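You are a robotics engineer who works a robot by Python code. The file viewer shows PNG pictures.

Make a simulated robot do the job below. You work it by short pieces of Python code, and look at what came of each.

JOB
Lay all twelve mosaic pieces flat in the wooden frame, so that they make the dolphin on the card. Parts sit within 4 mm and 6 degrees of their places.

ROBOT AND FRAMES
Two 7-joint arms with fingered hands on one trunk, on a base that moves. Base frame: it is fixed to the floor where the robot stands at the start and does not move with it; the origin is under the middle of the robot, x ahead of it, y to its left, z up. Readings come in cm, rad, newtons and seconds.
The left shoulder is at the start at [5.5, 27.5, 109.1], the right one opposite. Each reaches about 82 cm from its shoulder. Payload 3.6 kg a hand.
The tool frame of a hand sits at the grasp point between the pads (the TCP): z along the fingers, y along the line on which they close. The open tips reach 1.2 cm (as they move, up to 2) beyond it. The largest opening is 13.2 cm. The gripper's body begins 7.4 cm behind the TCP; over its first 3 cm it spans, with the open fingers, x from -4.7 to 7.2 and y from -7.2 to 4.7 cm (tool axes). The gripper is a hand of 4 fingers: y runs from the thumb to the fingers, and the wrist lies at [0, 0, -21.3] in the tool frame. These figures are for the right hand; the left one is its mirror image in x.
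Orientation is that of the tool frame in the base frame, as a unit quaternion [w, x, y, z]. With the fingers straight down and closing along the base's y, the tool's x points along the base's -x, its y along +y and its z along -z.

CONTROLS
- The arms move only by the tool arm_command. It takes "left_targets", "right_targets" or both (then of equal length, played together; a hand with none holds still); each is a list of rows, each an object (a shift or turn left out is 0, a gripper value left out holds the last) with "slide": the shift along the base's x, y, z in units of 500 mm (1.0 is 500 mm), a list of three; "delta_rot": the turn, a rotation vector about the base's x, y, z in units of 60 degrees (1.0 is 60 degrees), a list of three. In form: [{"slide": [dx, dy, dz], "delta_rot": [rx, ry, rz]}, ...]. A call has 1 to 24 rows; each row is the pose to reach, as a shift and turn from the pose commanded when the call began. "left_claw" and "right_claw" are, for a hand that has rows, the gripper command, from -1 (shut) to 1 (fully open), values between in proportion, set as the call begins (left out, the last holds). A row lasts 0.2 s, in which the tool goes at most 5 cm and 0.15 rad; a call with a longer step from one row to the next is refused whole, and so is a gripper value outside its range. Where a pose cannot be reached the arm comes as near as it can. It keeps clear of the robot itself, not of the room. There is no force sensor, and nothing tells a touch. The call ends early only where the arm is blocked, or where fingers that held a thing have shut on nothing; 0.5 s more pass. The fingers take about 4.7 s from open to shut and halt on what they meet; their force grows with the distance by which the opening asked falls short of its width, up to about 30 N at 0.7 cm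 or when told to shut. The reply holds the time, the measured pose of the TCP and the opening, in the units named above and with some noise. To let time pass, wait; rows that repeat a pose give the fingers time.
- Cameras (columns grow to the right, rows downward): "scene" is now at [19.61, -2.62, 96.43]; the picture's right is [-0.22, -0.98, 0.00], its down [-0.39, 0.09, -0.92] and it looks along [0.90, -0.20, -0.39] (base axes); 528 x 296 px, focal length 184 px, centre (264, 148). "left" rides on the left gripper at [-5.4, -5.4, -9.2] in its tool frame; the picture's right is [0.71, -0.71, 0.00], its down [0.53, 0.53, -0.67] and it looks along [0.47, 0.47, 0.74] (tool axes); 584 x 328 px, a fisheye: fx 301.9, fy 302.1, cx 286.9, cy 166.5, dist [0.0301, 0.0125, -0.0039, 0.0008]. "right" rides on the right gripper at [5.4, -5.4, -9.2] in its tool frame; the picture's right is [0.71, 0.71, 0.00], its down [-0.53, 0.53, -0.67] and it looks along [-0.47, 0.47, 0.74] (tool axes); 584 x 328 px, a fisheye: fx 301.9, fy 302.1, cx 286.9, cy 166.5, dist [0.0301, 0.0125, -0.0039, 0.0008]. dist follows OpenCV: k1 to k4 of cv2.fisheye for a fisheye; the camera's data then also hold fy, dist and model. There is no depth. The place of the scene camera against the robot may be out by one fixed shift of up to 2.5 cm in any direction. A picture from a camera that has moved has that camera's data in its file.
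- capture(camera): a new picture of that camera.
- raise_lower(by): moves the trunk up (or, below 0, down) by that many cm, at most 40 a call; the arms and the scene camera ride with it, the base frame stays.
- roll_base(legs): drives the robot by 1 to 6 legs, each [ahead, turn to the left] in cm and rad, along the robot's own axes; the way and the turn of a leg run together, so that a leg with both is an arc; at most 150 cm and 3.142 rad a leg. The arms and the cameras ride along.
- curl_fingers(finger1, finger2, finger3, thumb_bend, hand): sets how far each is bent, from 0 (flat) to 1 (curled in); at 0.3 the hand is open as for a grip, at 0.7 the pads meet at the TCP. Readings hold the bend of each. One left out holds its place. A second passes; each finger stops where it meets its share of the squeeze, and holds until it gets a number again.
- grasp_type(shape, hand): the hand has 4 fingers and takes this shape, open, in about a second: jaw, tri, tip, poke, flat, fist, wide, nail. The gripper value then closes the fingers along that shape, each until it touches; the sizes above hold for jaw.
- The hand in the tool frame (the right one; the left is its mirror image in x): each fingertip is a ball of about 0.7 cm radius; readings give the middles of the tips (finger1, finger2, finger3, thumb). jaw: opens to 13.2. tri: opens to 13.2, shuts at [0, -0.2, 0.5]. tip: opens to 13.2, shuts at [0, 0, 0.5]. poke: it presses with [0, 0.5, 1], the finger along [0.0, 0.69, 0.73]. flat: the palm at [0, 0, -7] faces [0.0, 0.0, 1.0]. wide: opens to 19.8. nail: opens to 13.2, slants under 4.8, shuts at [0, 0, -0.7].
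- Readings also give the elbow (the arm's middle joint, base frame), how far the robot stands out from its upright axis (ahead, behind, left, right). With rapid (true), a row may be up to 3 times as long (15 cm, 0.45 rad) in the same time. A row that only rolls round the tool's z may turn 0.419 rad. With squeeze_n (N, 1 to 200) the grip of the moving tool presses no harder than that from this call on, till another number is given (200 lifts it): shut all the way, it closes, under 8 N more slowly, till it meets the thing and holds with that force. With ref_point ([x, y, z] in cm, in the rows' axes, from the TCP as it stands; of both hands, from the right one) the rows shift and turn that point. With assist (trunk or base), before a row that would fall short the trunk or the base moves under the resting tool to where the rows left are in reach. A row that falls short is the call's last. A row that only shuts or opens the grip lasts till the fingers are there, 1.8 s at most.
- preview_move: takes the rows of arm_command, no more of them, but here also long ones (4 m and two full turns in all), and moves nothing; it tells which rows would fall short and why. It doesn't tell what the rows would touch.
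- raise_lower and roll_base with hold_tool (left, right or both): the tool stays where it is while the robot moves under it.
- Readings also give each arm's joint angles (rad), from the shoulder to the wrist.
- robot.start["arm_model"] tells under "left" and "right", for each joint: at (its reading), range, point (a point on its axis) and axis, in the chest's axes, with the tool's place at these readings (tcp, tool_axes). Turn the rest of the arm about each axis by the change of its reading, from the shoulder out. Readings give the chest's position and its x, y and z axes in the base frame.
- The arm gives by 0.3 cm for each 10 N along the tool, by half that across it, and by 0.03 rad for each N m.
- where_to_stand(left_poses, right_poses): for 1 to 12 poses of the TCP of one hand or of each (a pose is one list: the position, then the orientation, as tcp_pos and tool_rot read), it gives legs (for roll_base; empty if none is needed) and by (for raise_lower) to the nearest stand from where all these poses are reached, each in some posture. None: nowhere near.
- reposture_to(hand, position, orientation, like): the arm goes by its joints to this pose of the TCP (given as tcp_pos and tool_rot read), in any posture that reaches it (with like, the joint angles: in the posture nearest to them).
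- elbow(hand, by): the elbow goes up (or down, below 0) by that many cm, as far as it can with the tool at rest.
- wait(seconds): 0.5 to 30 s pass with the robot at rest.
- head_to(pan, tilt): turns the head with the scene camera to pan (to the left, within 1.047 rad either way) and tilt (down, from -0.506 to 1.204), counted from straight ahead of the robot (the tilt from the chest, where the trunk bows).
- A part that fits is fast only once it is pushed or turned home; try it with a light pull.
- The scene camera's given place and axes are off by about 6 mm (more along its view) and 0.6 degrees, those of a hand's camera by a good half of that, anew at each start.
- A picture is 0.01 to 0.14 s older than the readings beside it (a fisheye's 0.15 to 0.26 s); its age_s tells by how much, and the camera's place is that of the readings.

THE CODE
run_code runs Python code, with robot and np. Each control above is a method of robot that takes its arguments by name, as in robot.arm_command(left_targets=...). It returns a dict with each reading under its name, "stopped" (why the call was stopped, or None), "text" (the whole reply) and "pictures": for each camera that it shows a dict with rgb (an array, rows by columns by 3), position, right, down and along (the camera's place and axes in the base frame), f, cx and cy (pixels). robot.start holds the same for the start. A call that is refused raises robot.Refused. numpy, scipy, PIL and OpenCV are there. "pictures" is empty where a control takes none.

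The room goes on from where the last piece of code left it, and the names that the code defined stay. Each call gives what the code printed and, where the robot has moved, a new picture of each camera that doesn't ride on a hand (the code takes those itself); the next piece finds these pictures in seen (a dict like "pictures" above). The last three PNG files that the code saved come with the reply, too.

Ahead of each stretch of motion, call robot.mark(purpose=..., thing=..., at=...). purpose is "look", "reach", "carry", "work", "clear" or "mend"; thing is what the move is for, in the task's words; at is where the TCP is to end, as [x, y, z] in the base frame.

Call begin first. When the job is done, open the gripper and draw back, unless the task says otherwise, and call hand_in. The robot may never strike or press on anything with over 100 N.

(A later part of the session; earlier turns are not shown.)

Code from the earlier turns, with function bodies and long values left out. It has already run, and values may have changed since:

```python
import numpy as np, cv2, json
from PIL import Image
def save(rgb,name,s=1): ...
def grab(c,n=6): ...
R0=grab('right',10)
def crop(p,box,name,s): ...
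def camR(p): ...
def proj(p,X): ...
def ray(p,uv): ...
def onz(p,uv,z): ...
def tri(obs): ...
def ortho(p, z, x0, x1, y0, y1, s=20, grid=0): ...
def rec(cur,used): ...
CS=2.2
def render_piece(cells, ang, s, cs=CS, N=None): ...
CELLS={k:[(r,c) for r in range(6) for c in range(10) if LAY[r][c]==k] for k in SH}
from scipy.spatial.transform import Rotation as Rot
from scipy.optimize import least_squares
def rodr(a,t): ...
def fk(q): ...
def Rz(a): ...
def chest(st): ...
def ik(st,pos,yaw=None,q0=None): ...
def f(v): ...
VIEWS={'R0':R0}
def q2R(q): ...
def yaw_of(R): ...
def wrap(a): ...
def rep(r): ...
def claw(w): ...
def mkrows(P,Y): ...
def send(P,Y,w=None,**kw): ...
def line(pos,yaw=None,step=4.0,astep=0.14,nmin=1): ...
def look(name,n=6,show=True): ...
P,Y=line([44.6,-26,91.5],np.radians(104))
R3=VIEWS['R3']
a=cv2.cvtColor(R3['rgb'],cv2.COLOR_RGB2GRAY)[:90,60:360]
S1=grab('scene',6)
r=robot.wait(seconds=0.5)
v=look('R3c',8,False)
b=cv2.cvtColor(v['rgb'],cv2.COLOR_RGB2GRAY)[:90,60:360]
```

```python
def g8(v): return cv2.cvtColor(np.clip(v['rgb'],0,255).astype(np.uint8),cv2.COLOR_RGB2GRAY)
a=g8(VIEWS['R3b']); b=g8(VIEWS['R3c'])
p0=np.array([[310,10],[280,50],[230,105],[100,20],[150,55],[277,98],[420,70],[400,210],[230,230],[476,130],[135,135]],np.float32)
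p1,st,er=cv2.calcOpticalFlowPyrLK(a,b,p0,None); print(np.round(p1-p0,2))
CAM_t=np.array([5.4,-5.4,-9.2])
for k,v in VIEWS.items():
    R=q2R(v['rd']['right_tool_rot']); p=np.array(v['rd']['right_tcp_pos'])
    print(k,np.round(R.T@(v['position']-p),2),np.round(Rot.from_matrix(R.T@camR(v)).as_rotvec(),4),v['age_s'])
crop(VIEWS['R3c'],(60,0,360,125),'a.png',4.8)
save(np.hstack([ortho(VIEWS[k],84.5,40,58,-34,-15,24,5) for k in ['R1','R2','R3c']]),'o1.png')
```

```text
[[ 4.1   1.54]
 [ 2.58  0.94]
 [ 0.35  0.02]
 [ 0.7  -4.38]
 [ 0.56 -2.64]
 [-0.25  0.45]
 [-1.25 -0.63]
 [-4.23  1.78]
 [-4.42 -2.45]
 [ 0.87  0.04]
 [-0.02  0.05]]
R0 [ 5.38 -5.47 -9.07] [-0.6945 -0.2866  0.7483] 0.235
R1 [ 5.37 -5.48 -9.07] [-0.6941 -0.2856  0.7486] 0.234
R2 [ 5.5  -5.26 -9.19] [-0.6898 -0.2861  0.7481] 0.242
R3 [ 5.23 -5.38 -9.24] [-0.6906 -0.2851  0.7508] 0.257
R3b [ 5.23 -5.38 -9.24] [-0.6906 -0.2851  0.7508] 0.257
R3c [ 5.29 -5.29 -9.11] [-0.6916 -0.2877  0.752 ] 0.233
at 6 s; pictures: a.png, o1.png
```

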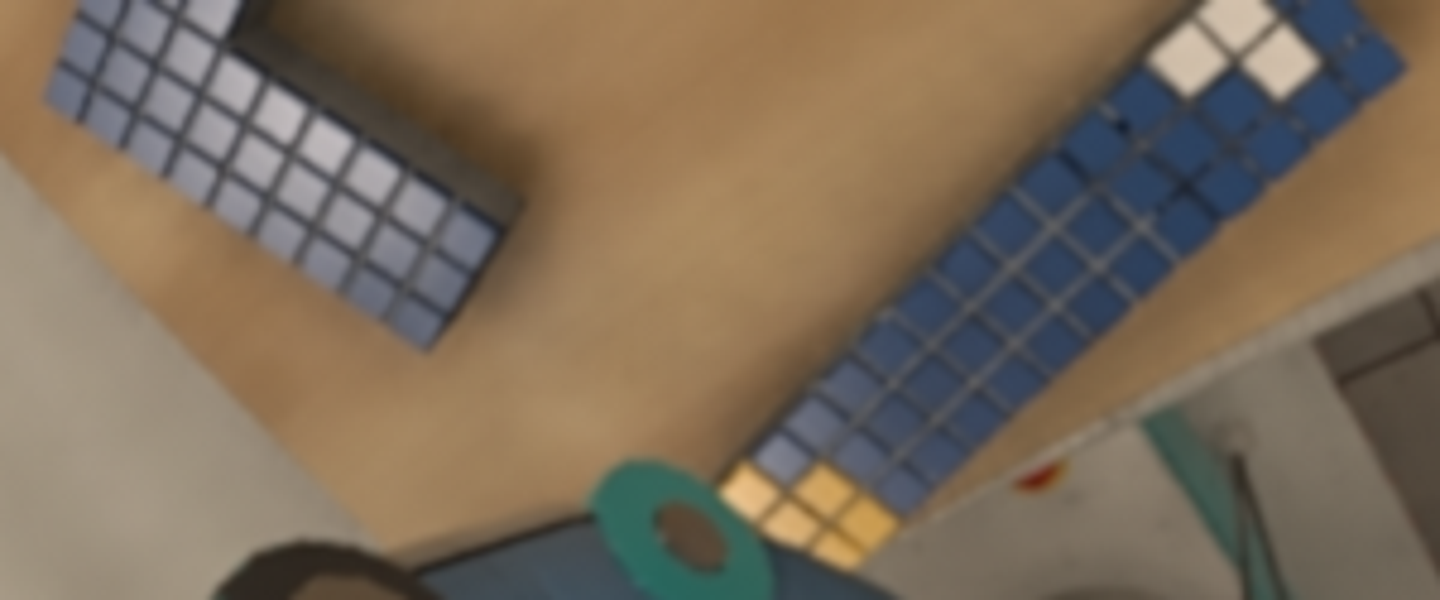

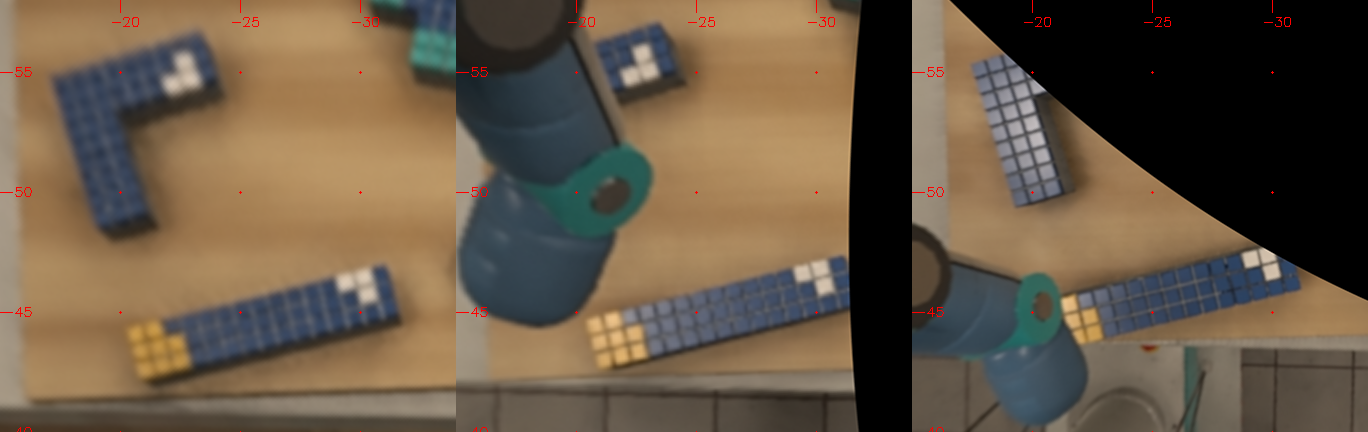

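```python
from scipy.special import erf
from scipy.ndimage import map_coordinates
CAM_R0=np.array([[0.7071,0.7071,0],[-0.5263,0.5263,-0.6679],[-0.4723,0.4723,0.7443]]).T
u_,s_,vt_=np.linalg.svd(CAM_R0); CAM_R0=u_@vt_
HE=np.zeros(6)   # hand-eye correction: shift (tool axes, cm), turn (tool axes, rad)
def toolpose(v,d=None):
    R=q2R(v['rd']['right_tool_rot']); p=np.array(v['rd']['right_tcp_pos'],float)
    d=v.get('d',np.zeros(6)) if d is None else d
    return p+d[:3],Rot.from_rotvec(d[3:]).as_matrix()@R
def cam_at(v,p,R,he=None):
    he=HE if he is None else he
    Rc=R@Rot.from_rotvec(he[3:]).as_matrix()@CAM_R0
    q={k:v[k] for k in('rgb','f','fy','cx','cy','dist','model')}
    q.update(position=p+R@(CAM_t+he[:3]),right=Rc[:,0],down=Rc[:,1],along=Rc[:,2]); return q
def cam(v,he=None,d=None): return cam_at(v,*toolpose(v,d),he)
CEN={k:np.mean(c,0)+0.5 for k,c in CELLS.items()}
def rc2l(k,rc):  # card (row,col) in cells -> piece frame, in cell units
    rc=np.asarray(rc,float); return np.concatenate([CEN[k]-rc,np.zeros(rc.shape[:-1]+(1,))],-1)
SEG={}
for k,cs_ in CELLS.items():
    tl={(r*3+i,c*3+j) for r,c in cs_ for i in range(3) for j in range(3)}; m=[];n=[]
    for (i,j) in sorted(tl):
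        if (i+1,j) in tl: m.append(((i+1)/3,(j+.5)/3)); n.append((1.,0,0))
        if (i,j+1) in tl: m.append(((i+.5)/3,(j+1)/3)); n.append((0,1.,0))
    SEG[k]=(rc2l(k,m),np.array(n))
def PR(pose):  # x,y,z(top),yaw,(tilt about x, y)
    R=Rz(pose[3])
    if len(pose)>4: R=Rot.from_rotvec([pose[4],pose[5],0]).as_matrix()@R
    return np.asarray(pose[:3],float),R
def sample(img,uv):
    sh=uv.shape[:-1]; u=uv.reshape(-1,2)
    return np.stack([map_coordinates(img[...,c],[u[:,1],u[:,0]],order=1,mode='nearest') for c in range(3)],-1).reshape(sh+(3,))
def fingermask(v,grow=0.12):
    # rough silhouettes of the fingers, from the tip readings
    c=cam_at(v,np.zeros(3),np.eye(3)); vv,uu=np.mgrid[:328,:584]; d=ray(c,np.stack([uu,vv],-1)); m=np.zeros((328,584),bool)
    for tip in v['rd']['right_fingertips']:
        tip=np.array(tip); e=np.array([tip[0],tip[1],0]); rr=np.linalg.norm(e); e/=rr; ez=np.array([0,0,1.])
        base=3.6*e-7.6*ez
        if rr>6: ch=[(base,0.9),(tip,0.78)]
        elif v['rd']['right_shape']=='nail': ch=[(base,0.9),((rr+3.1)*e+(tip[2]-2.7)*ez,0.9),((rr+1.35)*e+(tip[2]-0.5)*ez,0.72),(tip,0.75)]
        else: ch=[(base,0.9),((rr*0.55+FK_[0])*e+(tip[2]-FK_[1])*ez,0.9),((rr*0.9+FK_[2])*e+(tip[2]-FK_[3])*ez,0.72),(tip,0.75)]
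        for (a,ra),(b,rb) in zip(ch[:-1],ch[1:]):
            for s in np.linspace(0,1,int(np.linalg.norm(b-a)/0.35)+2):
                X=a+(b-a)*s-c['position']; D=np.linalg.norm(X); r=ra+(rb-ra)*s+grow
                m|=(d@X/D)>np.sqrt(1-(r/D)**2)
    return m
FK_=[3.3,4.0,0.9,1.2]
def getmask(v):
    if 'mask' not in v: v['mask']=fingermask(v)
    return v['mask']
def measure(c,mask,k,pose,rng=0.25):
    p,R=PR(pose); m,n=SEG[k]; t=np.stack([-n[:,1],n[:,0],n[:,2]],-1)
    ss=np.linspace(-0.42,0.42,43); ts=np.linspace(-0.2,0.2,7)
    X=(m*CS)[:,None,None]+n[:,None,None]*ss[None,:,None,None]+t[:,None,None]*ts[None,None,:,None]
    uv=proj(c,X@R.T+p); prof=sample(c['rgb'],uv).mean(2); out=[]
    for i in range(len(m)):
        u=uv[i,6:-6].reshape(-1,2)
        if u[:,0].min()<1 or u[:,1].min()<1 or u[:,0].max()>582 or u[:,1].max()>326: continue
        if mask is not None and mask[np.round(u[:,1]).astype(int),np.round(u[:,0]).astype(int)].any(): continue
        tt=uv[i,21,-1]-uv[i,21,0]; tt/=np.linalg.norm(tt); nn=np.array([-tt[1],tt[0]])
        ppc=abs((uv[i,26,3]-uv[i,16,3])@nn)/0.2
        if ppc<4.5: continue
        sg=np.hypot(0.95/ppc,0.022); ds=np.arange(-rng,rng+1e-6,0.01)
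        x=(ss[None]-ds[:,None])/sg; w=np.exp(-0.5*(ss/(rng+0.12))**4)
        A=np.stack([np.ones_like(x),np.broadcast_to(ss,x.shape),erf(x/1.414),np.exp(-0.5*x*x)],-1)*w[None,:,None]; y=prof[i]*w[:,None]
        co=np.linalg.solve(A.transpose(0,2,1)@A,A.transpose(0,2,1)@y); e=((A@co-y)**2).sum((1,2))
        j=int(np.argmin(e))
        if j==0 or j==len(ds)-1: continue
        dl=ds[j]+0.01*0.5*(e[j-1]-e[j+1])/(e[j-1]-2*e[j]+e[j+1]+1e-9)
        A0=A[0,:,:2]; e0=((A0@np.linalg.lstsq(A0,y,rcond=None)[0]-y)**2).sum()
        if e[j]>0.45*e0 or e0<60: continue
        out.append((*m[i],*proj(c,(m[i]*CS+n[i]*dl)@R.T+p),*nn))
    return np.array(out).reshape(-1,7)
def resid(c,ob,pose,cs=None):
    p,R=PR(pose); return ((proj(c,(ob[:,:3]*(cs or CS))@R.T+p)-ob[:,3:5])*ob[:,5:7]).sum(1)
def fit(c,mask,k,pose,free=(0,1,3),rngs=(0.28,0.18,0.1),sig=None):
    pose=np.array(list(pose)+[0]*(6-len(pose)),float); free=list(free); p0=pose.copy()
    sg=np.array([1,1,1,.3,.1,.1] if sig is None else sig)[free]
    for rg in rngs:
        ob=measure(c,mask,k,pose,rg)
        if len(ob)<6: return pose,ob,9
        def f(x):
            q=pose.copy(); q[free]=x; return np.r_[resid(c,ob,q),0.3*(x-p0[free])/sg]
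        r=least_squares(f,pose[free],loss='cauchy',f_scale=0.4); pose[free]=r.x
    return pose,ob,1.48*np.median(np.abs(r.fun[:len(ob)]))
def outline(k,shr=0.0):
    cs_=set(CELLS[k]); E=[]
    for r,c in cs_:
        if (r-1,c) not in cs_: E.append(((r,c),(r,c+1),(1,0)))
        if (r+1,c) not in cs_: E.append(((r+1,c),(r+1,c+1),(-1,0)))
        if (r,c-1) not in cs_: E.append(((r,c),(r+1,c),(0,1)))
        if (r,c+1) not in cs_: E.append(((r,c+1),(r+1,c+1),(0,-1)))
    return [(rc2l(k,a)*CS-shr*np.array([*n,0]),rc2l(k,b)*CS-shr*np.array([*n,0]),np.array([*n,0.])) for a,b,n in E]
def overlay(c,items,name,s=2.4,box=None,mask=None,extra=()):
    im=cv2.resize(np.clip(c['rgb'],0,255).astype(np.uint8),None,fx=s,fy=s,interpolation=cv2.INTER_CUBIC)
    def px(uv): return np.round(((uv+0.5)*s-0.5)*16).astype(np.int32)
    if mask is not None:
        cs_,_=cv2.findContours(mask.astype(np.uint8),cv2.RETR_LIST,cv2.CHAIN_APPROX_NONE)
        for q in cs_: cv2.polylines(im,[px(q[:,0].astype(float))],True,(255,255,0),1,cv2.LINE_AA,4)
    for k,pose,ob in items:
        p,R=PR(pose)
        for a,b,n in outline(k):
            cv2.polylines(im,[px(proj(c,np.linspace(a,b,5)@R.T+p))],False,(255,0,0),1,cv2.LINE_AA,4)
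        if ob is not None:
            for u in ob[:,3:5]: cv2.circle(im,tuple(int(z) for z in px(u)),20,(0,255,0),-1,cv2.LINE_AA,4)
    for X in extra: cv2.polylines(im,[px(proj(c,np.asarray(X)))],False,(255,0,255),1,cv2.LINE_AA,4)
    if box: im=im[int(box[1]*s):int(box[3]*s),int(box[0]*s):int(box[2]*s)]
    if name: Image.fromarray(im).save(name)
    return im
v1,v3=VIEWS['R1'],VIEWS['R3c']
print(tri([(cam(v1),np.array([130+637/6-.5,470/6-.5])),(cam(v3),np.array([60+1280/4.8-.5,60/4.8-.5]))]))
print(tri([(cam(v1),np.array([130+832/6-.5,1075/6-.5])),(cam(v3),np.array([60+45/4.8-.5,100/4.8-.5]))]))
```

```text
(array([ 46.39636687, -30.03140409,  82.95635255]), [array([-0.1, -0.1]), array([-0.3,  0.2])])
(array([ 55.90999309, -15.98570141,  82.71842701]), [array([-0.2, -0.5]), array([-0.9,  0.5])])
at 6 s; pictures: none, as the robot has not moved
```

```python
ZT=82.9; CS=2.35
r0={'I':(44.6,-26,104),'V':(53.1,-20.2,108),'X':(46.9,-37.8,352),'N':(57,-34.2,348),'T':(64.6,-24.5,120),'U':(71.8,-25,266),'Z':(52.7,-48.5,2),'Y':(58.9,-57,104)}
c1=cam(v1); POSE={}
for k,(x,y,a) in r0.items():
    X=onz(c1,proj(R0,np.array([x,y,84.5])),ZT); POSE[k]=np.array([X[0],X[1],ZT,np.radians(a),0,0])
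def coarse(c,mask,k,pose,dr=1.2,da=10,s=14):
    x,y,z=pose[:3]; h=6.5+dr
    o=ortho(c,z,x-h,x+h,y-h,y+h,s).astype(np.float32)
    vis=ortho({**c,'rgb':np.repeat((~mask)[...,None]*255.,3,2)},z,x-h,x+h,y-h,y+h,s).astype(np.float32)>250
    vis=vis.astype(np.float32); best=(1e18,)
    for a in pose[3]+np.radians(np.arange(-da,da+.1,1.0)):
        t,m=render_piece(CELLS[k],a,s,CS); m3=np.repeat(m[...,None],3,2).astype(np.float32); t=cv2.GaussianBlur(t,(0,0),1)
        cc=lambda A,B:cv2.matchTemplate(A,B,cv2.TM_CCORR)
        n=cc(vis,m3); e=(cc(o*o*vis,m3)-2*cc(o*vis,t*m3)+cc(vis,t*t*m3)+900*(m3.sum()-n))/m3.sum()
        mn,_,loc,_=cv2.minMaxLoc(e)
        if mn<best[0]: best=(mn,a,x+dr-loc[1]/s,y+dr-loc[0]/s)
    return np.array([best[2],best[3],z,best[1],0,0]),best[0]
items=[]
for k in POSE:
    p,e=coarse(c1,getmask(v1),k,POSE[k]); p2,ob,sd=fit(c1,getmask(v1),k,p); POSE[k]=p2
    p3,ob3,sd3=fit(c1,getmask(v1),k,p2,free=(0,1,2,3),rngs=(0.1,),sig=[9,9,9,1,1,1])
    print(k,np.round(p[:4],2),round(e),np.round(p2[:4],3),len(ob),round(sd,2),'cs',round(CS*(c1['position'][2]-ZT)/(c1['position'][2]-p3[2]),3)); items.append((k,p2,ob))
overlay(c1,items,'a.png',4,(0,0,350,240),getmask(v1));
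for nm,fn in(('R2','b.png'),('R3c','c.png')):
    v=VIEWS[nm]; c=cam(v); items=[]
    for k in (['I','V','T','U'] if nm=='R2' else ['I','V']):
        p,e=coarse(c,getmask(v),k,POSE[k],1,3) if (k,nm)!=('V','R3c') else (POSE[k],0)
        p2,ob,sd=fit(c,getmask(v),k,p); print(nm,k,np.round(p[:4],2),np.round(p2[:4],3),len(ob),round(sd,2)); items.append((k,p2,ob))
    v['items']=items
    overlay(c,items,fn,2.4,None,getmask(v))
```

```text
I [ 45.33 -25.41  82.9    1.82] 348 [ 45.407 -25.375  82.9     1.812] 49 0.6 cs 2.378
V [ 54.36 -19.25  82.9    1.9 ] 302 [ 54.323 -19.205  82.9     1.881] 25 0.56 cs 2.34
X [ 47.75 -37.92  82.9    6.09] 733 [ 47.767 -37.878  82.9     6.083] 57 0.25 cs 2.377
N [ 58.39 -34.28  82.9    6.07] 798 [ 58.389 -34.279  82.9     6.074] 4 9 cs 2.35
T [ 66.46 -23.86  82.9    2.08] 467 [ 66.457 -23.857  82.9     2.054] 11 0.34 cs 2.323
U [ 74.32 -24.54  82.9    4.75] 877 [ 74.321 -24.541  82.9     4.747] 0 9 cs 2.35
Z [ 5.393e+01 -4.928e+01  8.290e+01  5.000e-02] 354 [ 5.3921e+01 -4.9328e+01  8.2900e+01  7.5000e-02] 57 0.25 cs 2.358
Y [ 60.32 -58.12  82.9    1.85] 358 [ 60.367 -58.105  82.9     1.824] 57 0.24 cs 2.352
R2 I [ 45.41 -25.38  82.9    1.81] [ 45.437 -25.251  82.9     1.805] 56 0.44
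R2 V [ 54.54 -19.13  82.9    1.86] [ 54.537 -19.134  82.9     1.863] 0 9
R2 T [ 66.6  -23.86  82.9    2.05] [ 66.566 -23.833  82.9     2.056] 56 0.26
R2 U [ 74.25 -24.4   82.9    4.73] [ 74.235 -24.462  82.9     4.726] 41 0.25
R3c I [ 45.26 -25.52  82.9    1.81] [ 45.217 -25.493  82.9     1.82 ] 48 0.42
R3c V [ 54.32 -19.21  82.9    1.88] [ 54.246 -19.297  82.9     1.876] 40 0.08
at 6 s; pictures: a.png, b.png, c.png
```

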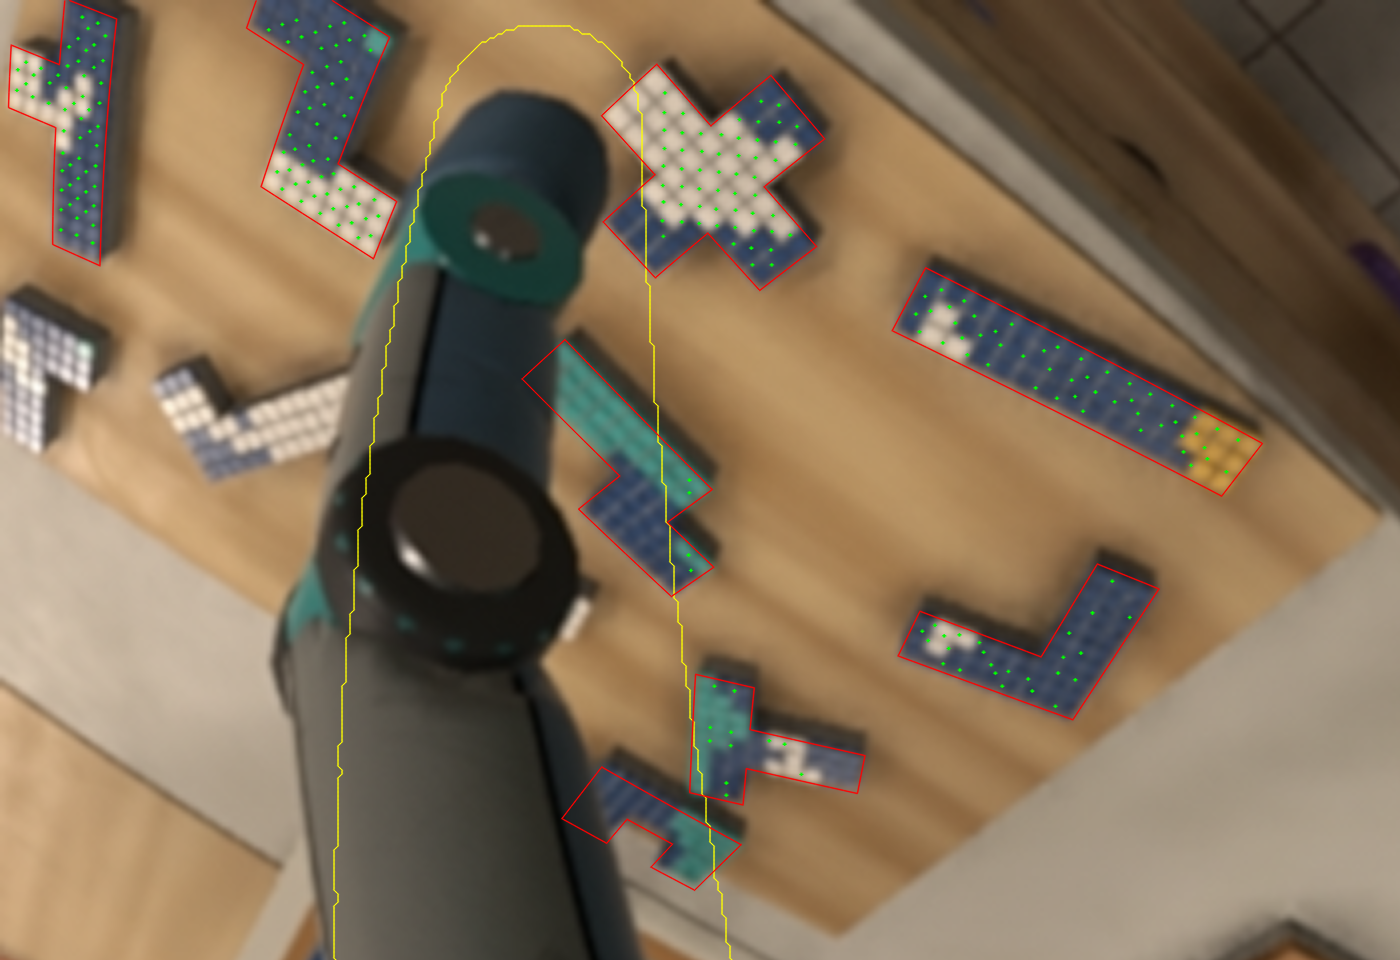

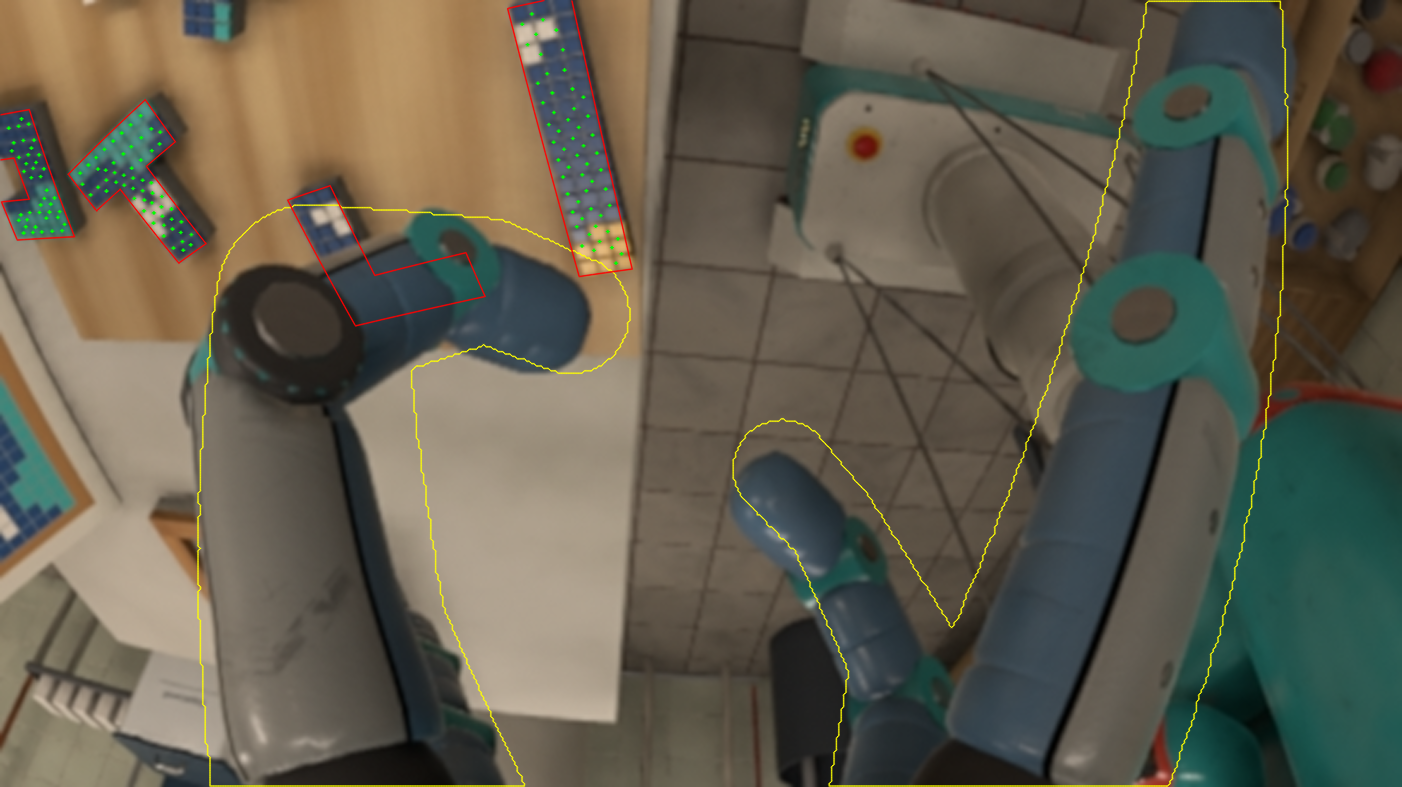

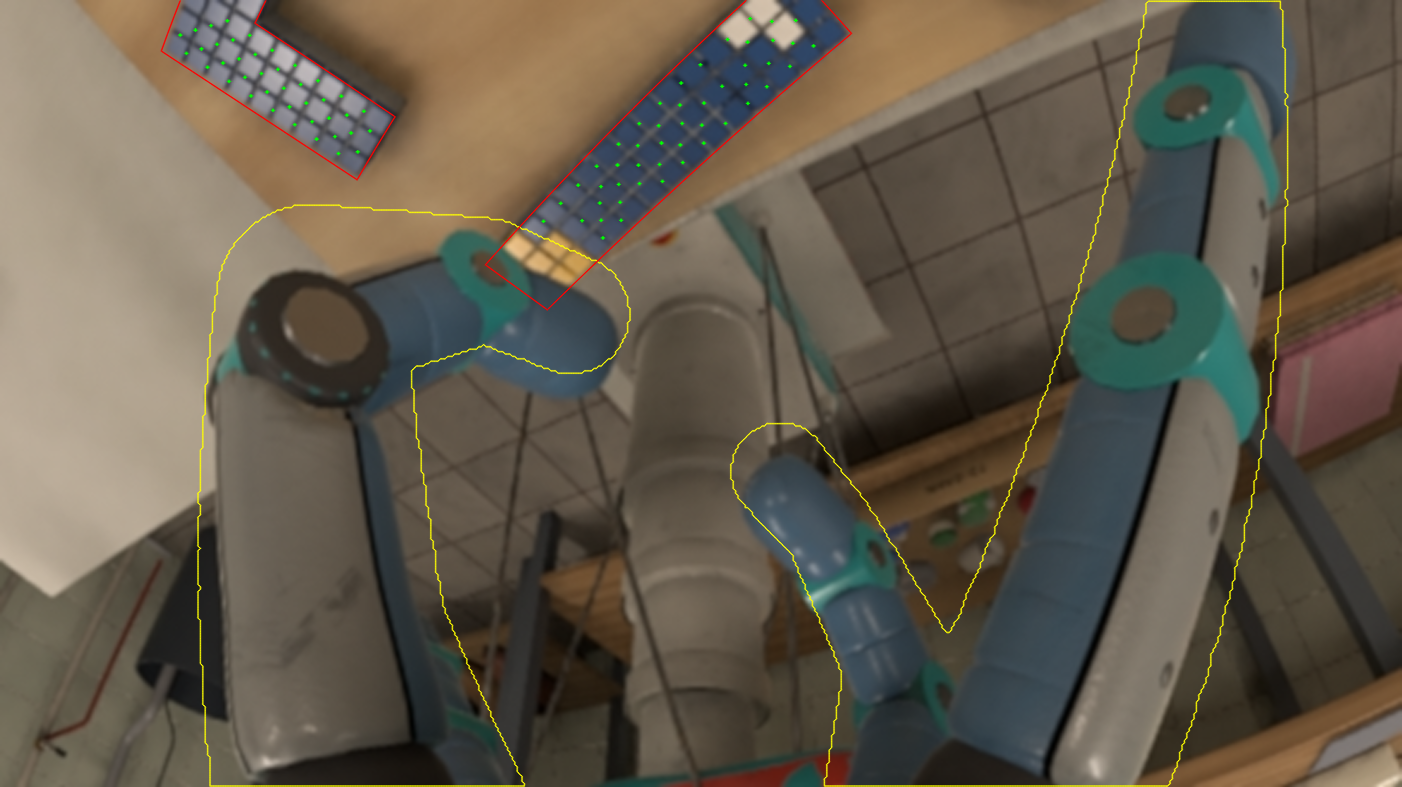

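```python
TIPOBS=[([7.2,-0.08,0.48],np.array([1107,112])/2.5-.5),([0,7.26,0.38],np.array([957,587])/2.5-.5),([-7.14,0.1,0.49],np.array([478,587])/2.5-.5),([-0.02,-7.31,0.44],np.array([322,115])/2.5-.5),
        ([-0.05,-2.39,-0.67],np.array([233.9,143.1])),([-0.04,2.26,-0.72],np.array([327.1,208.5]))]
def tipres(he):
    c=cam_at(v1,np.zeros(3),np.eye(3),he); return np.concatenate([proj(c,np.array(X))-uv for X,uv in TIPOBS])
print(np.round(tipres(np.zeros(6)),1))
r=least_squares(lambda h:np.r_[tipres(h)/1.5,h[:3]/0.4,h[3:]/0.007],np.zeros(6)); print('tips only',np.round(r.x,3),np.round(tipres(r.x),1))
OBS=[]  # (view, key of pose, piece, measurements)
for k in ['I','V','X','Z','Y','T']:
    p,ob,sd=fit(cam(v1),getmask(v1),k,POSE[k],free=(0,1,2,3),rngs=(0.2,0.15)); OBS.append(('R1',k,ob))
for nm in('R2','R3c'):
    v=VIEWS[nm]
    for k,p,ob in v['items']:
        p,ob,sd=fit(cam(v),getmask(v),k,p,free=(0,1,2,3),rngs=(0.2,0.15)); print(nm,k,np.round(p,3),len(ob),round(sd,2))
        if len(ob)>6: OBS.append((nm,k,ob))
VIEWS['R2']['sig']=[0.2,0.2,0.2,0.004,0.004,0.03]
def bundle(usetips=1.0,fixcs=None):
    vs=sorted({o[0] for o in OBS}); ks=sorted({o[1] for o in OBS})
    x0=np.r_[HE,ZT,CS,np.concatenate([POSE[k][[0,1,3]] for k in ks]),np.zeros(6*len(vs))]
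    def un(x):
        return x[:6],x[6],x[7],{k:np.array([x[8+3*i],x[9+3*i],x[6],x[10+3*i],0,0]) for i,k in enumerate(ks)},{n:x[8+3*len(ks)+6*i:][:6] for i,n in enumerate(vs)}
    def f(x):
        he,zt,cs,ps,ds=un(x); cams={n:cam(VIEWS[n],he,ds[n]) for n in vs}
        e=np.concatenate([resid(cams[n],ob,ps[k],cs) for n,k,ob in OBS])/0.35
        e=np.sign(e)*np.sqrt(2*np.log1p(e*e/2))
        return np.r_[e,usetips*tipres(he)/2,he[:3]/0.4,he[3:]/0.007,np.concatenate([ds[n]/np.array(VIEWS[n].get('sig',[.025,.025,.025,.0012,.0012,.0012])) for n in vs]),(cs-fixcs)*1e3 if fixcs else 0]
    r=least_squares(f,x0,x_scale='jac'); sd=np.sqrt(np.diag(np.linalg.inv(r.jac.T@r.jac)))
    print('cost',round(r.cost,1),'he',np.round(r.x[:8],4),'\n sd',np.round(sd[:8],4)); return un(r.x)
o=bundle(0); o=bundle(1); print({k:np.round(v,3) for k,v in o[3].items()},{k:np.round(v,3) for k,v in o[4].items()},np.round(tipres(o[0]),1))
```

```text
[ -7.1 -13.7  -0.5 -10.3   4.3 -12.    6.  -14.2   3.3 -12.5  -2.6 -12.5]
tips only [ 0.143 -0.182  0.583 -0.002  0.001 -0.003] [-1.7 -1.7  0.1  0.7  2.6 -1.   0.  -2.7  1.6  2.8 -2.2  1.6]
R2 I [ 45.397 -25.427  83.277   1.826   0.      0.   ] 67 0.5
R2 V [ 54.537 -19.134  82.9     1.863   0.      0.   ] 0 9
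R2 T [ 66.535 -23.849  82.935   2.055   0.      0.   ] 68 0.19
R2 U [ 73.752 -24.642  83.297   4.722   0.      0.   ] 54 0.15
R3c I [ 45.263 -25.511  83.073   1.821   0.      0.   ] 56 0.72
R3c V [ 54.252 -19.245  82.821   1.876   0.      0.   ] 40 0.07
cost 253.3 he [ 2.14500e-01 -9.66000e-02 -1.30000e-03  2.50000e-03 -6.70000e-03
 -4.00000e-04  8.29839e+01  2.36220e+00] 
 sd [0.1169 0.1088 0.4    0.0019 0.0026 0.0068 0.4166 0.0138]
cost 259.7 he [ 2.29300e-01 -1.31100e-01  6.00100e-01  1.90000e-03 -6.90000e-03
 -8.00000e-04  8.23477e+01  2.36590e+00] 
 sd [0.0548 0.05   0.0576 0.0016 0.002  0.004  0.0776 0.0078]
{'I': array([ 45.402, -25.529,  82.348,   1.821,   0.   ,   0.   ]), 'T': array([ 66.487, -24.06 ,  82.348,   2.055,   0.   ,   0.   ]), 'U': array([ 74.164, -24.672,  82.348,   4.72 ,   0.   ,   0.   ]), 'V': array([ 54.438, -19.331,  82.348,   1.877,   0.   ,   0.   ]), 'X': array([ 47.813, -38.052,  82.348,   6.083,   0.   ,   0.   ]), 'Y': array([ 60.573, -58.395,  82.348,   1.824,   0.   ,   0.   ]), 'Z': array([ 5.4047e+01, -4.9549e+01,  8.2348e+01,  7.3000e-02,  0.0000e+00,
        0.0000e+00])} {'R1': array([ 0.001,  0.   ,  0.002,  0.   , -0.001, -0.   ]), 'R2': array([-0.098, -0.006, -0.191, -0.001,  0.001, -0.001]), 'R3c': array([ 0.   , -0.   ,  0.001,  0.   , -0.001,  0.   ])} [-1.4 -1.5  0.3  0.9  3.  -1.8  0.1 -2.7  1.1  2.7 -2.5  1.6]
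at 6 s; pictures: none, as the robot has not moved
```

```python
HE,ZT,CS=o[0].copy(),o[1],o[2]; POSE.update(o[3])
for n in o[4]: VIEWS[n]['d']=o[4][n]
def portho(c,pose,x0,x1,y0,y1,s=80,dz=0):
    p,R=PR(pose); xs=x1-(np.arange(int((x1-x0)*s))+.5)/s; ys=y1-(np.arange(int((y1-y0)*s))+.5)/s
    X,Y=np.meshgrid(xs,ys,indexing='ij'); uv=proj(c,np.stack([X,Y,0*X+dz],-1)@R.T+p).astype(np.float32)
    return np.clip(cv2.remap(np.asarray(c['rgb'],np.float32),uv[...,0],uv[...,1],cv2.INTER_CUBIC),0,255).astype(np.uint8)
c3=cam(v3)
a=portho(c3,POSE['I'],-6.5,6.5,-2,2,100); save(np.rot90(a),'a.png')
ob=[o_[2] for o_ in OBS if o_[:2]==('R3c','I')][0]
print(np.round(np.c_[ob[:,:2]*3,resid(c3,ob,POSE['I'])],2).tolist())
# profile across I
p,R=PR(POSE['I']); ys=np.arange(-1.5,1.51,0.05)
for x in (-1.97,-0.0,0.79):
    pr=sample(c3['rgb'],proj(c3,np.stack([np.full_like(ys,x),ys,0*ys],-1)@R.T+p)); print(x,np.round(pr[:,0]).astype(int).tolist())
# side faces of V, unwrapped
def side(c,k,pose,s=80):
    p,R=PR(pose); ims=[]
    for a,b,n in outline(k):
        if (R@n)@(c['position']-(R@a+p))<2: continue
        zs=0.4-(np.arange(int(2.4*s))+.5)/s; X=np.linspace(a,b,int(CS*s))[None]+zs[:,None,None]*np.array([0,0,1.])-0.05*n
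        im=sample(c['rgb'],proj(c,X@R.T+p)); 
        for z in (0,-.5,-1,-1.5): im[int((0.4-z)*s),:14]=(255,0,0)
        ims.append(im)
    return np.clip(np.hstack(ims)*1.3,0,255).astype(np.uint8)
rows=[side(c3,'V',POSE['V']),side(cam(v1),'V',POSE['V']),side(cam(v1),'Y',POSE['Y']),side(cam(VIEWS['R2']),'T',POSE['T']),side(cam(VIEWS['R2']),'U',POSE['U'])]
W=max(r.shape[1] for r in rows); save(np.vstack([np.pad(r,((0,4),(0,W-r.shape[1]),(0,0))) for r in rows]),'b.png')
```

```text
[[4.5, -1.0, 0.24], [3.5, 1.0, -0.25], [4.0, 0.5, -1.76], [3.5, 0.0, -0.05], [4.0, -0.5, -2.2], [3.5, -1.0, 0.04], [2.5, 1.0, -0.45], [3.0, 0.5, -1.88], [2.5, 0.0, -0.46], [3.0, -0.5, -1.73], [2.5, -1.0, -0.36], [1.5, 1.0, -0.57], [2.0, 0.5, -0.05], [1.5, 0.0, -0.66], [2.0, -0.5, -1.57], [1.5, -1.0, -0.73], [0.5, 1.0, -0.91], [1.0, 0.5, 0.01], [0.5, 0.0, -0.71], [1.0, -0.5, 0.08], [0.5, -1.0, 0.68], [-0.5, 1.0, 0.72], [0.0, 0.5, 0.05], [-0.5, 0.0, 0.9], [0.0, -0.5, -0.11], [-0.5, -1.0, -0.87], [-1.5, 1.0, 0.63], [-1.0, 0.5, 0.08], [-1.5, 0.0, 0.6], [-1.0, -0.5, -0.16], [-1.5, -1.0, 0.64], [-2.5, 1.0, 0.55], [-2.0, 0.5, 0.05], [-2.5, 0.0, 0.58], [-2.0, -0.5, -0.1], [-2.5, -1.0, 0.1], [-3.5, 1.0, 0.45], [-3.0, 0.5, 1.86], [-3.5, 0.0, -2.0], [-3.0, -0.5, 1.77], [-3.5, -1.0, -1.09], [-4.5, 1.0, -1.94], [-4.0, 0.5, 0.19], [-4.5, 0.0, -1.91], [-4.0, -0.5, 1.73], [-4.5, -1.0, 0.63], [-5.5, 1.0, -2.11], [-5.0, 0.5, 0.35], [-5.5, 0.0, 0.41], [-5.0, -0.5, -0.2], [-5.5, -1.0, 0.06], [-6.5, 1.0, -1.93], [-6.0, 0.5, 0.17], [-6.5, 0.0, -0.31], [-6.0, -0.5, -0.28], [-7.0, 0.5, -1.73]]
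-1.97 [114, 109, 103, 95, 86, 80, 76, 72, 61, 49, 39, 35, 32, 32, 30, 33, 33, 36, 38, 41, 47, 54, 60, 62, 59, 56, 54, 57, 61, 66, 68, 68, 67, 66, 67, 70, 78, 85, 90, 84, 77, 71, 68, 68, 68, 71, 69, 70, 69, 71, 74, 83, 97, 110, 121, 126, 127, 128, 128, 128, 129]
-0.0 [117, 114, 109, 101, 91, 82, 72, 61, 55, 55, 56, 57, 56, 55, 55, 55, 55, 54, 54, 54, 59, 68, 76, 75, 65, 56, 53, 52, 52, 52, 53, 53, 53, 53, 54, 58, 65, 73, 75, 69, 60, 54, 52, 51, 51, 51, 51, 51, 52, 53, 57, 65, 80, 98, 112, 120, 123, 125, 126, 127, 128]
0.79 [117, 113, 108, 100, 91, 82, 74, 65, 59, 57, 57, 57, 57, 56, 56, 55, 55, 55, 55, 57, 62, 69, 75, 68, 59, 55, 54, 55, 55, 56, 55, 56, 56, 56, 57, 61, 68, 76, 81, 75, 65, 58, 57, 56, 56, 56, 55, 55, 56, 57, 61, 70, 85, 101, 113, 122, 124, 125, 125, 125, 127]
at 6 s; pictures: a.png, b.png
```

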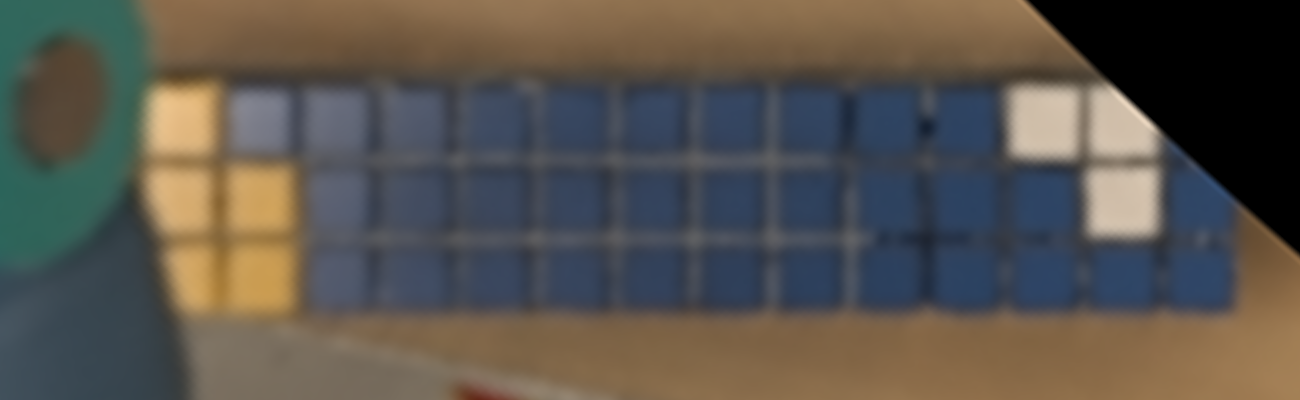

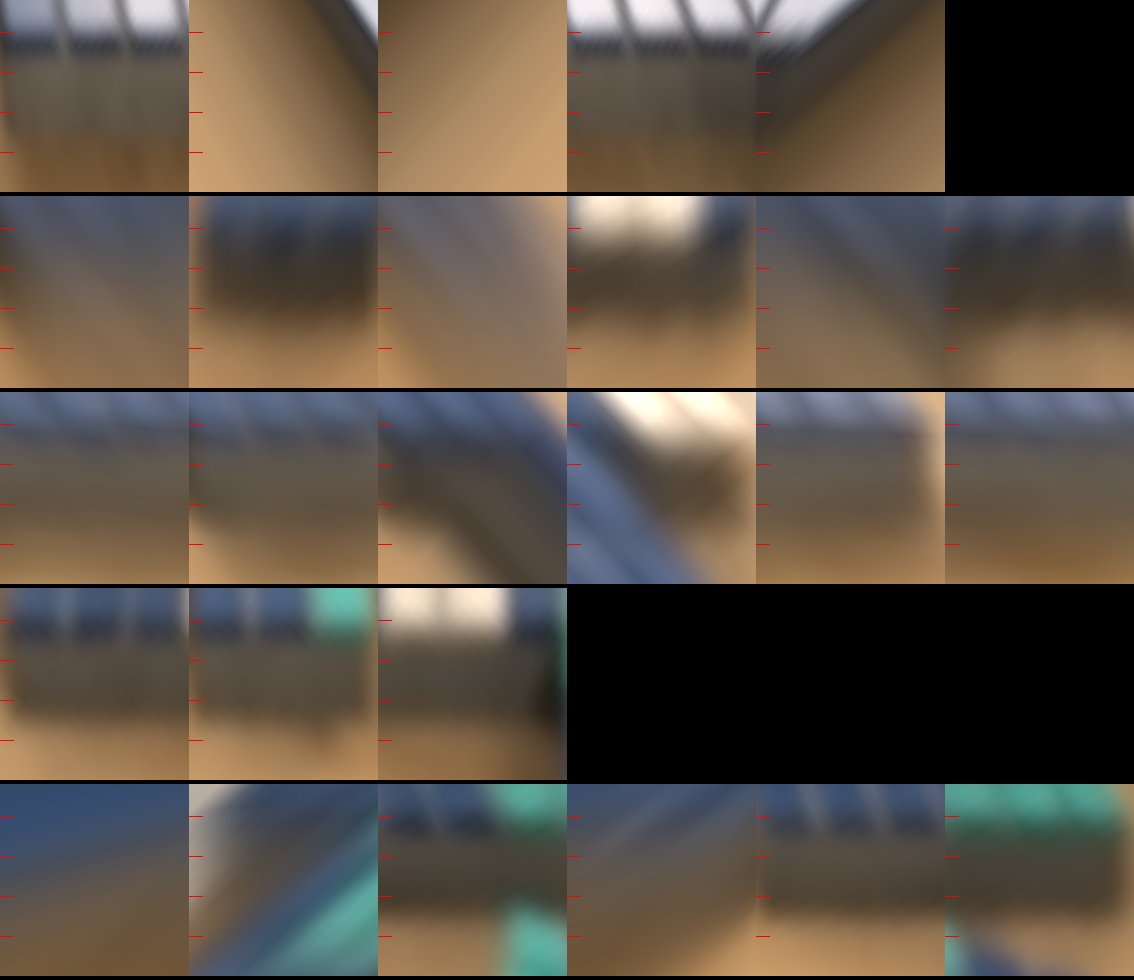

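```python
robot.mark(purpose='reach',thing='mosaic piece I (sun)',at=[45.4,-25.5,83.1])
r=robot.grasp_type(shape='tip',hand='right'); rep(r)
P,Y=line([45.45,-25.4,85.0],1.821,nmin=9)
r=send(P,Y,w=3.3)
r=robot.wait(seconds=0.5); rep(r)
v=look('R4')
S1=grab('scene',6); crop(S1,(300,40,470,165),'b.png',7)
```

```text
t 6.7 stop None | tcp [44.5, -26.28, 91.6] cmd [ 44.6 -26.   91.5] yaw 103.97 cmd 104.00 zax [-0.0035  0.0053] w 12.89
   q [1.295, 1.127, -0.96, 1.909, -1.515, 1.719, 0.813] tips [[9.45, -0.06, -0.77], [-0.01, 7.08, 0.56], [-9.45, 0.1, -0.84], [0.03, -7.01, 0.64]] chest [1.44, -0.01, 107.02]
t 9.0 stop None | tcp [45.48, -25.35, 85.03] cmd [ 45.45 -25.4   85.  ] yaw 104.38 cmd 104.34 zax [-0.0032  0.0025] w 3.16
   q [1.201, 1.059, -1.028, 1.876, -1.646, 1.62, 0.792] tips [[9.46, 0.01, -0.7], [-0.06, 1.01, -0.03], [-9.38, 0.04, -0.74], [0.04, -1.58, 0.05]] chest [1.43, -0.01, 107.02]
t 9.5 stop None | tcp [45.48, -25.37, 85.03] cmd [ 45.45 -25.4   85.  ] yaw 104.29 cmd 104.34 zax [-0.0004  0.0028] w 3.23
   q [1.201, 1.061, -1.028, 1.876, -1.646, 1.62, 0.792] tips [[9.37, 0.01, -0.82], [0.02, 2.33, 0.52], [-9.36, 0.05, -0.86], [-0.01, -2.26, 0.51]] chest [1.43, -0.01, 107.02]
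at 9 s; pictures: scene, R4.png, b.png
```

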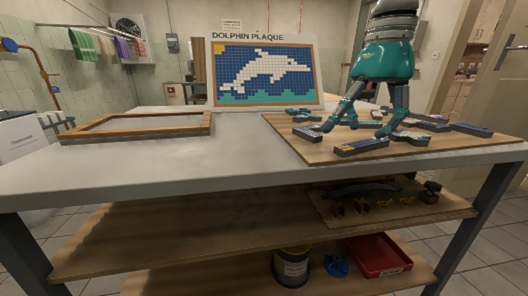

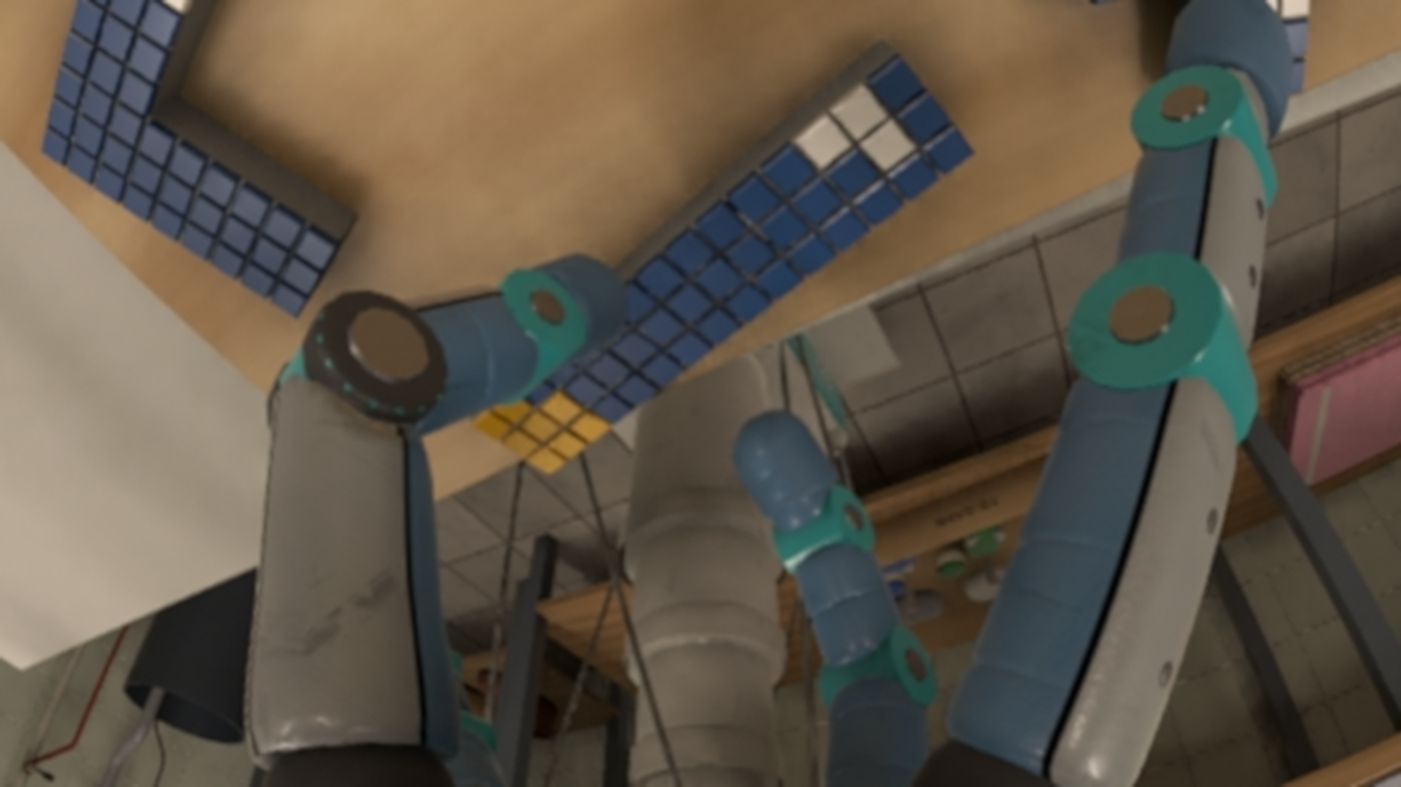

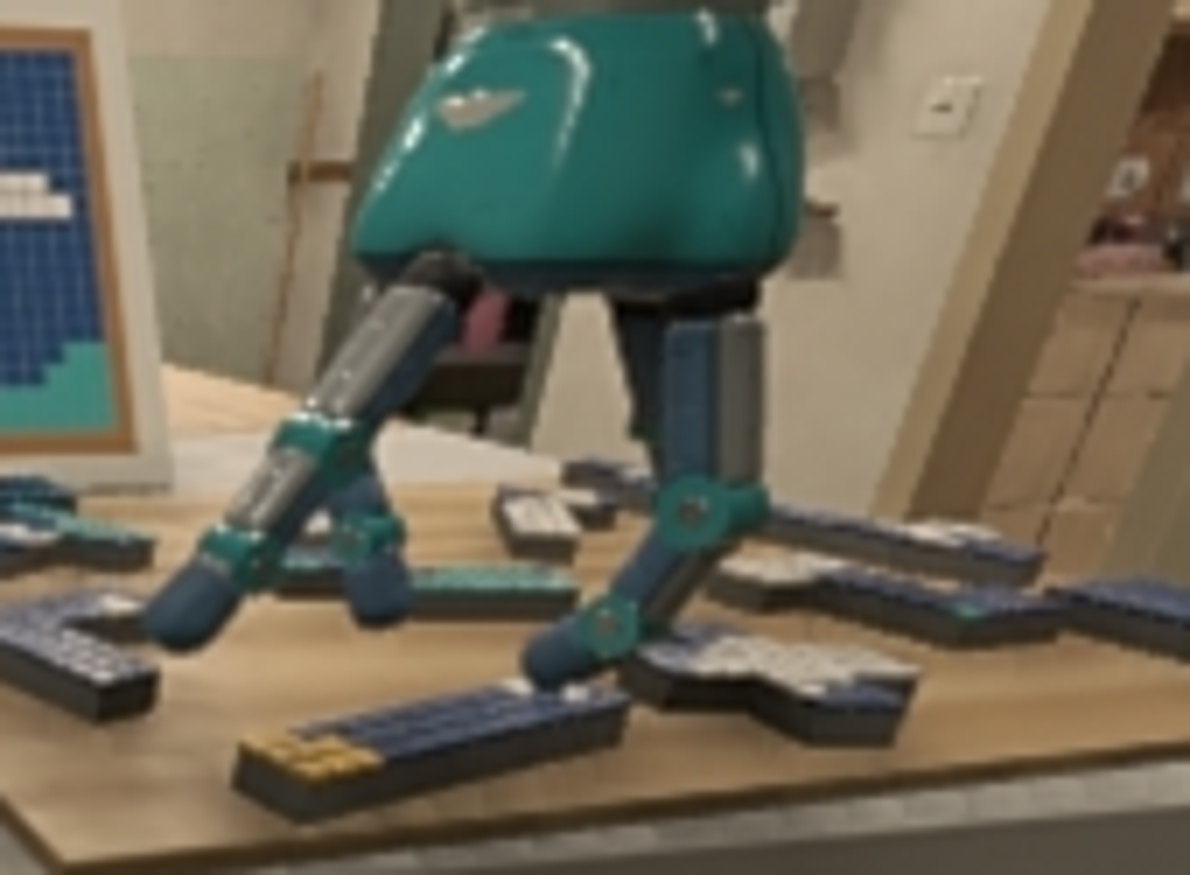

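```python
v4=VIEWS['R4']; c4=cam(v4)
items=[]
for k in 'IV':
    p,ob,sd=fit(c4,getmask(v4),k,POSE[k],free=(0,1,2,3),rngs=(0.2,0.12)); print(k,np.round(POSE[k],3),np.round(p,3),len(ob),round(sd,2)); items.append((k,p,ob))
overlay(c4,items,'a.png',2.4,None,getmask(v4))
crop(v4,(250,5,420,150),'b.png',8)
a=portho(c4,items[0][1],-6.5,6.5,-2.5,1.7,110); a=np.ascontiguousarray(np.rot90(a)); a=np.clip(a*1.5,0,255).astype(np.uint8)
sd_=np.hstack([side(c4,'I',items[0][1],100),side(c4,'V',items[1][1],100)])[:,:a.shape[1]]
save(np.vstack([a,np.pad(sd_,((0,0),(0,a.shape[1]-sd_.shape[1]),(0,0)))]),'c.png')
```

```text
I [ 45.402 -25.529  82.348   1.821   0.      0.   ] [ 45.415 -25.349  82.094   1.81    0.      0.   ] 56 0.53
V [ 54.438 -19.331  82.348   1.877   0.      0.   ] [ 54.606 -19.13   82.156   1.873   0.      0.   ] 53 0.13
at 9 s; pictures: a.png, b.png, c.png
```

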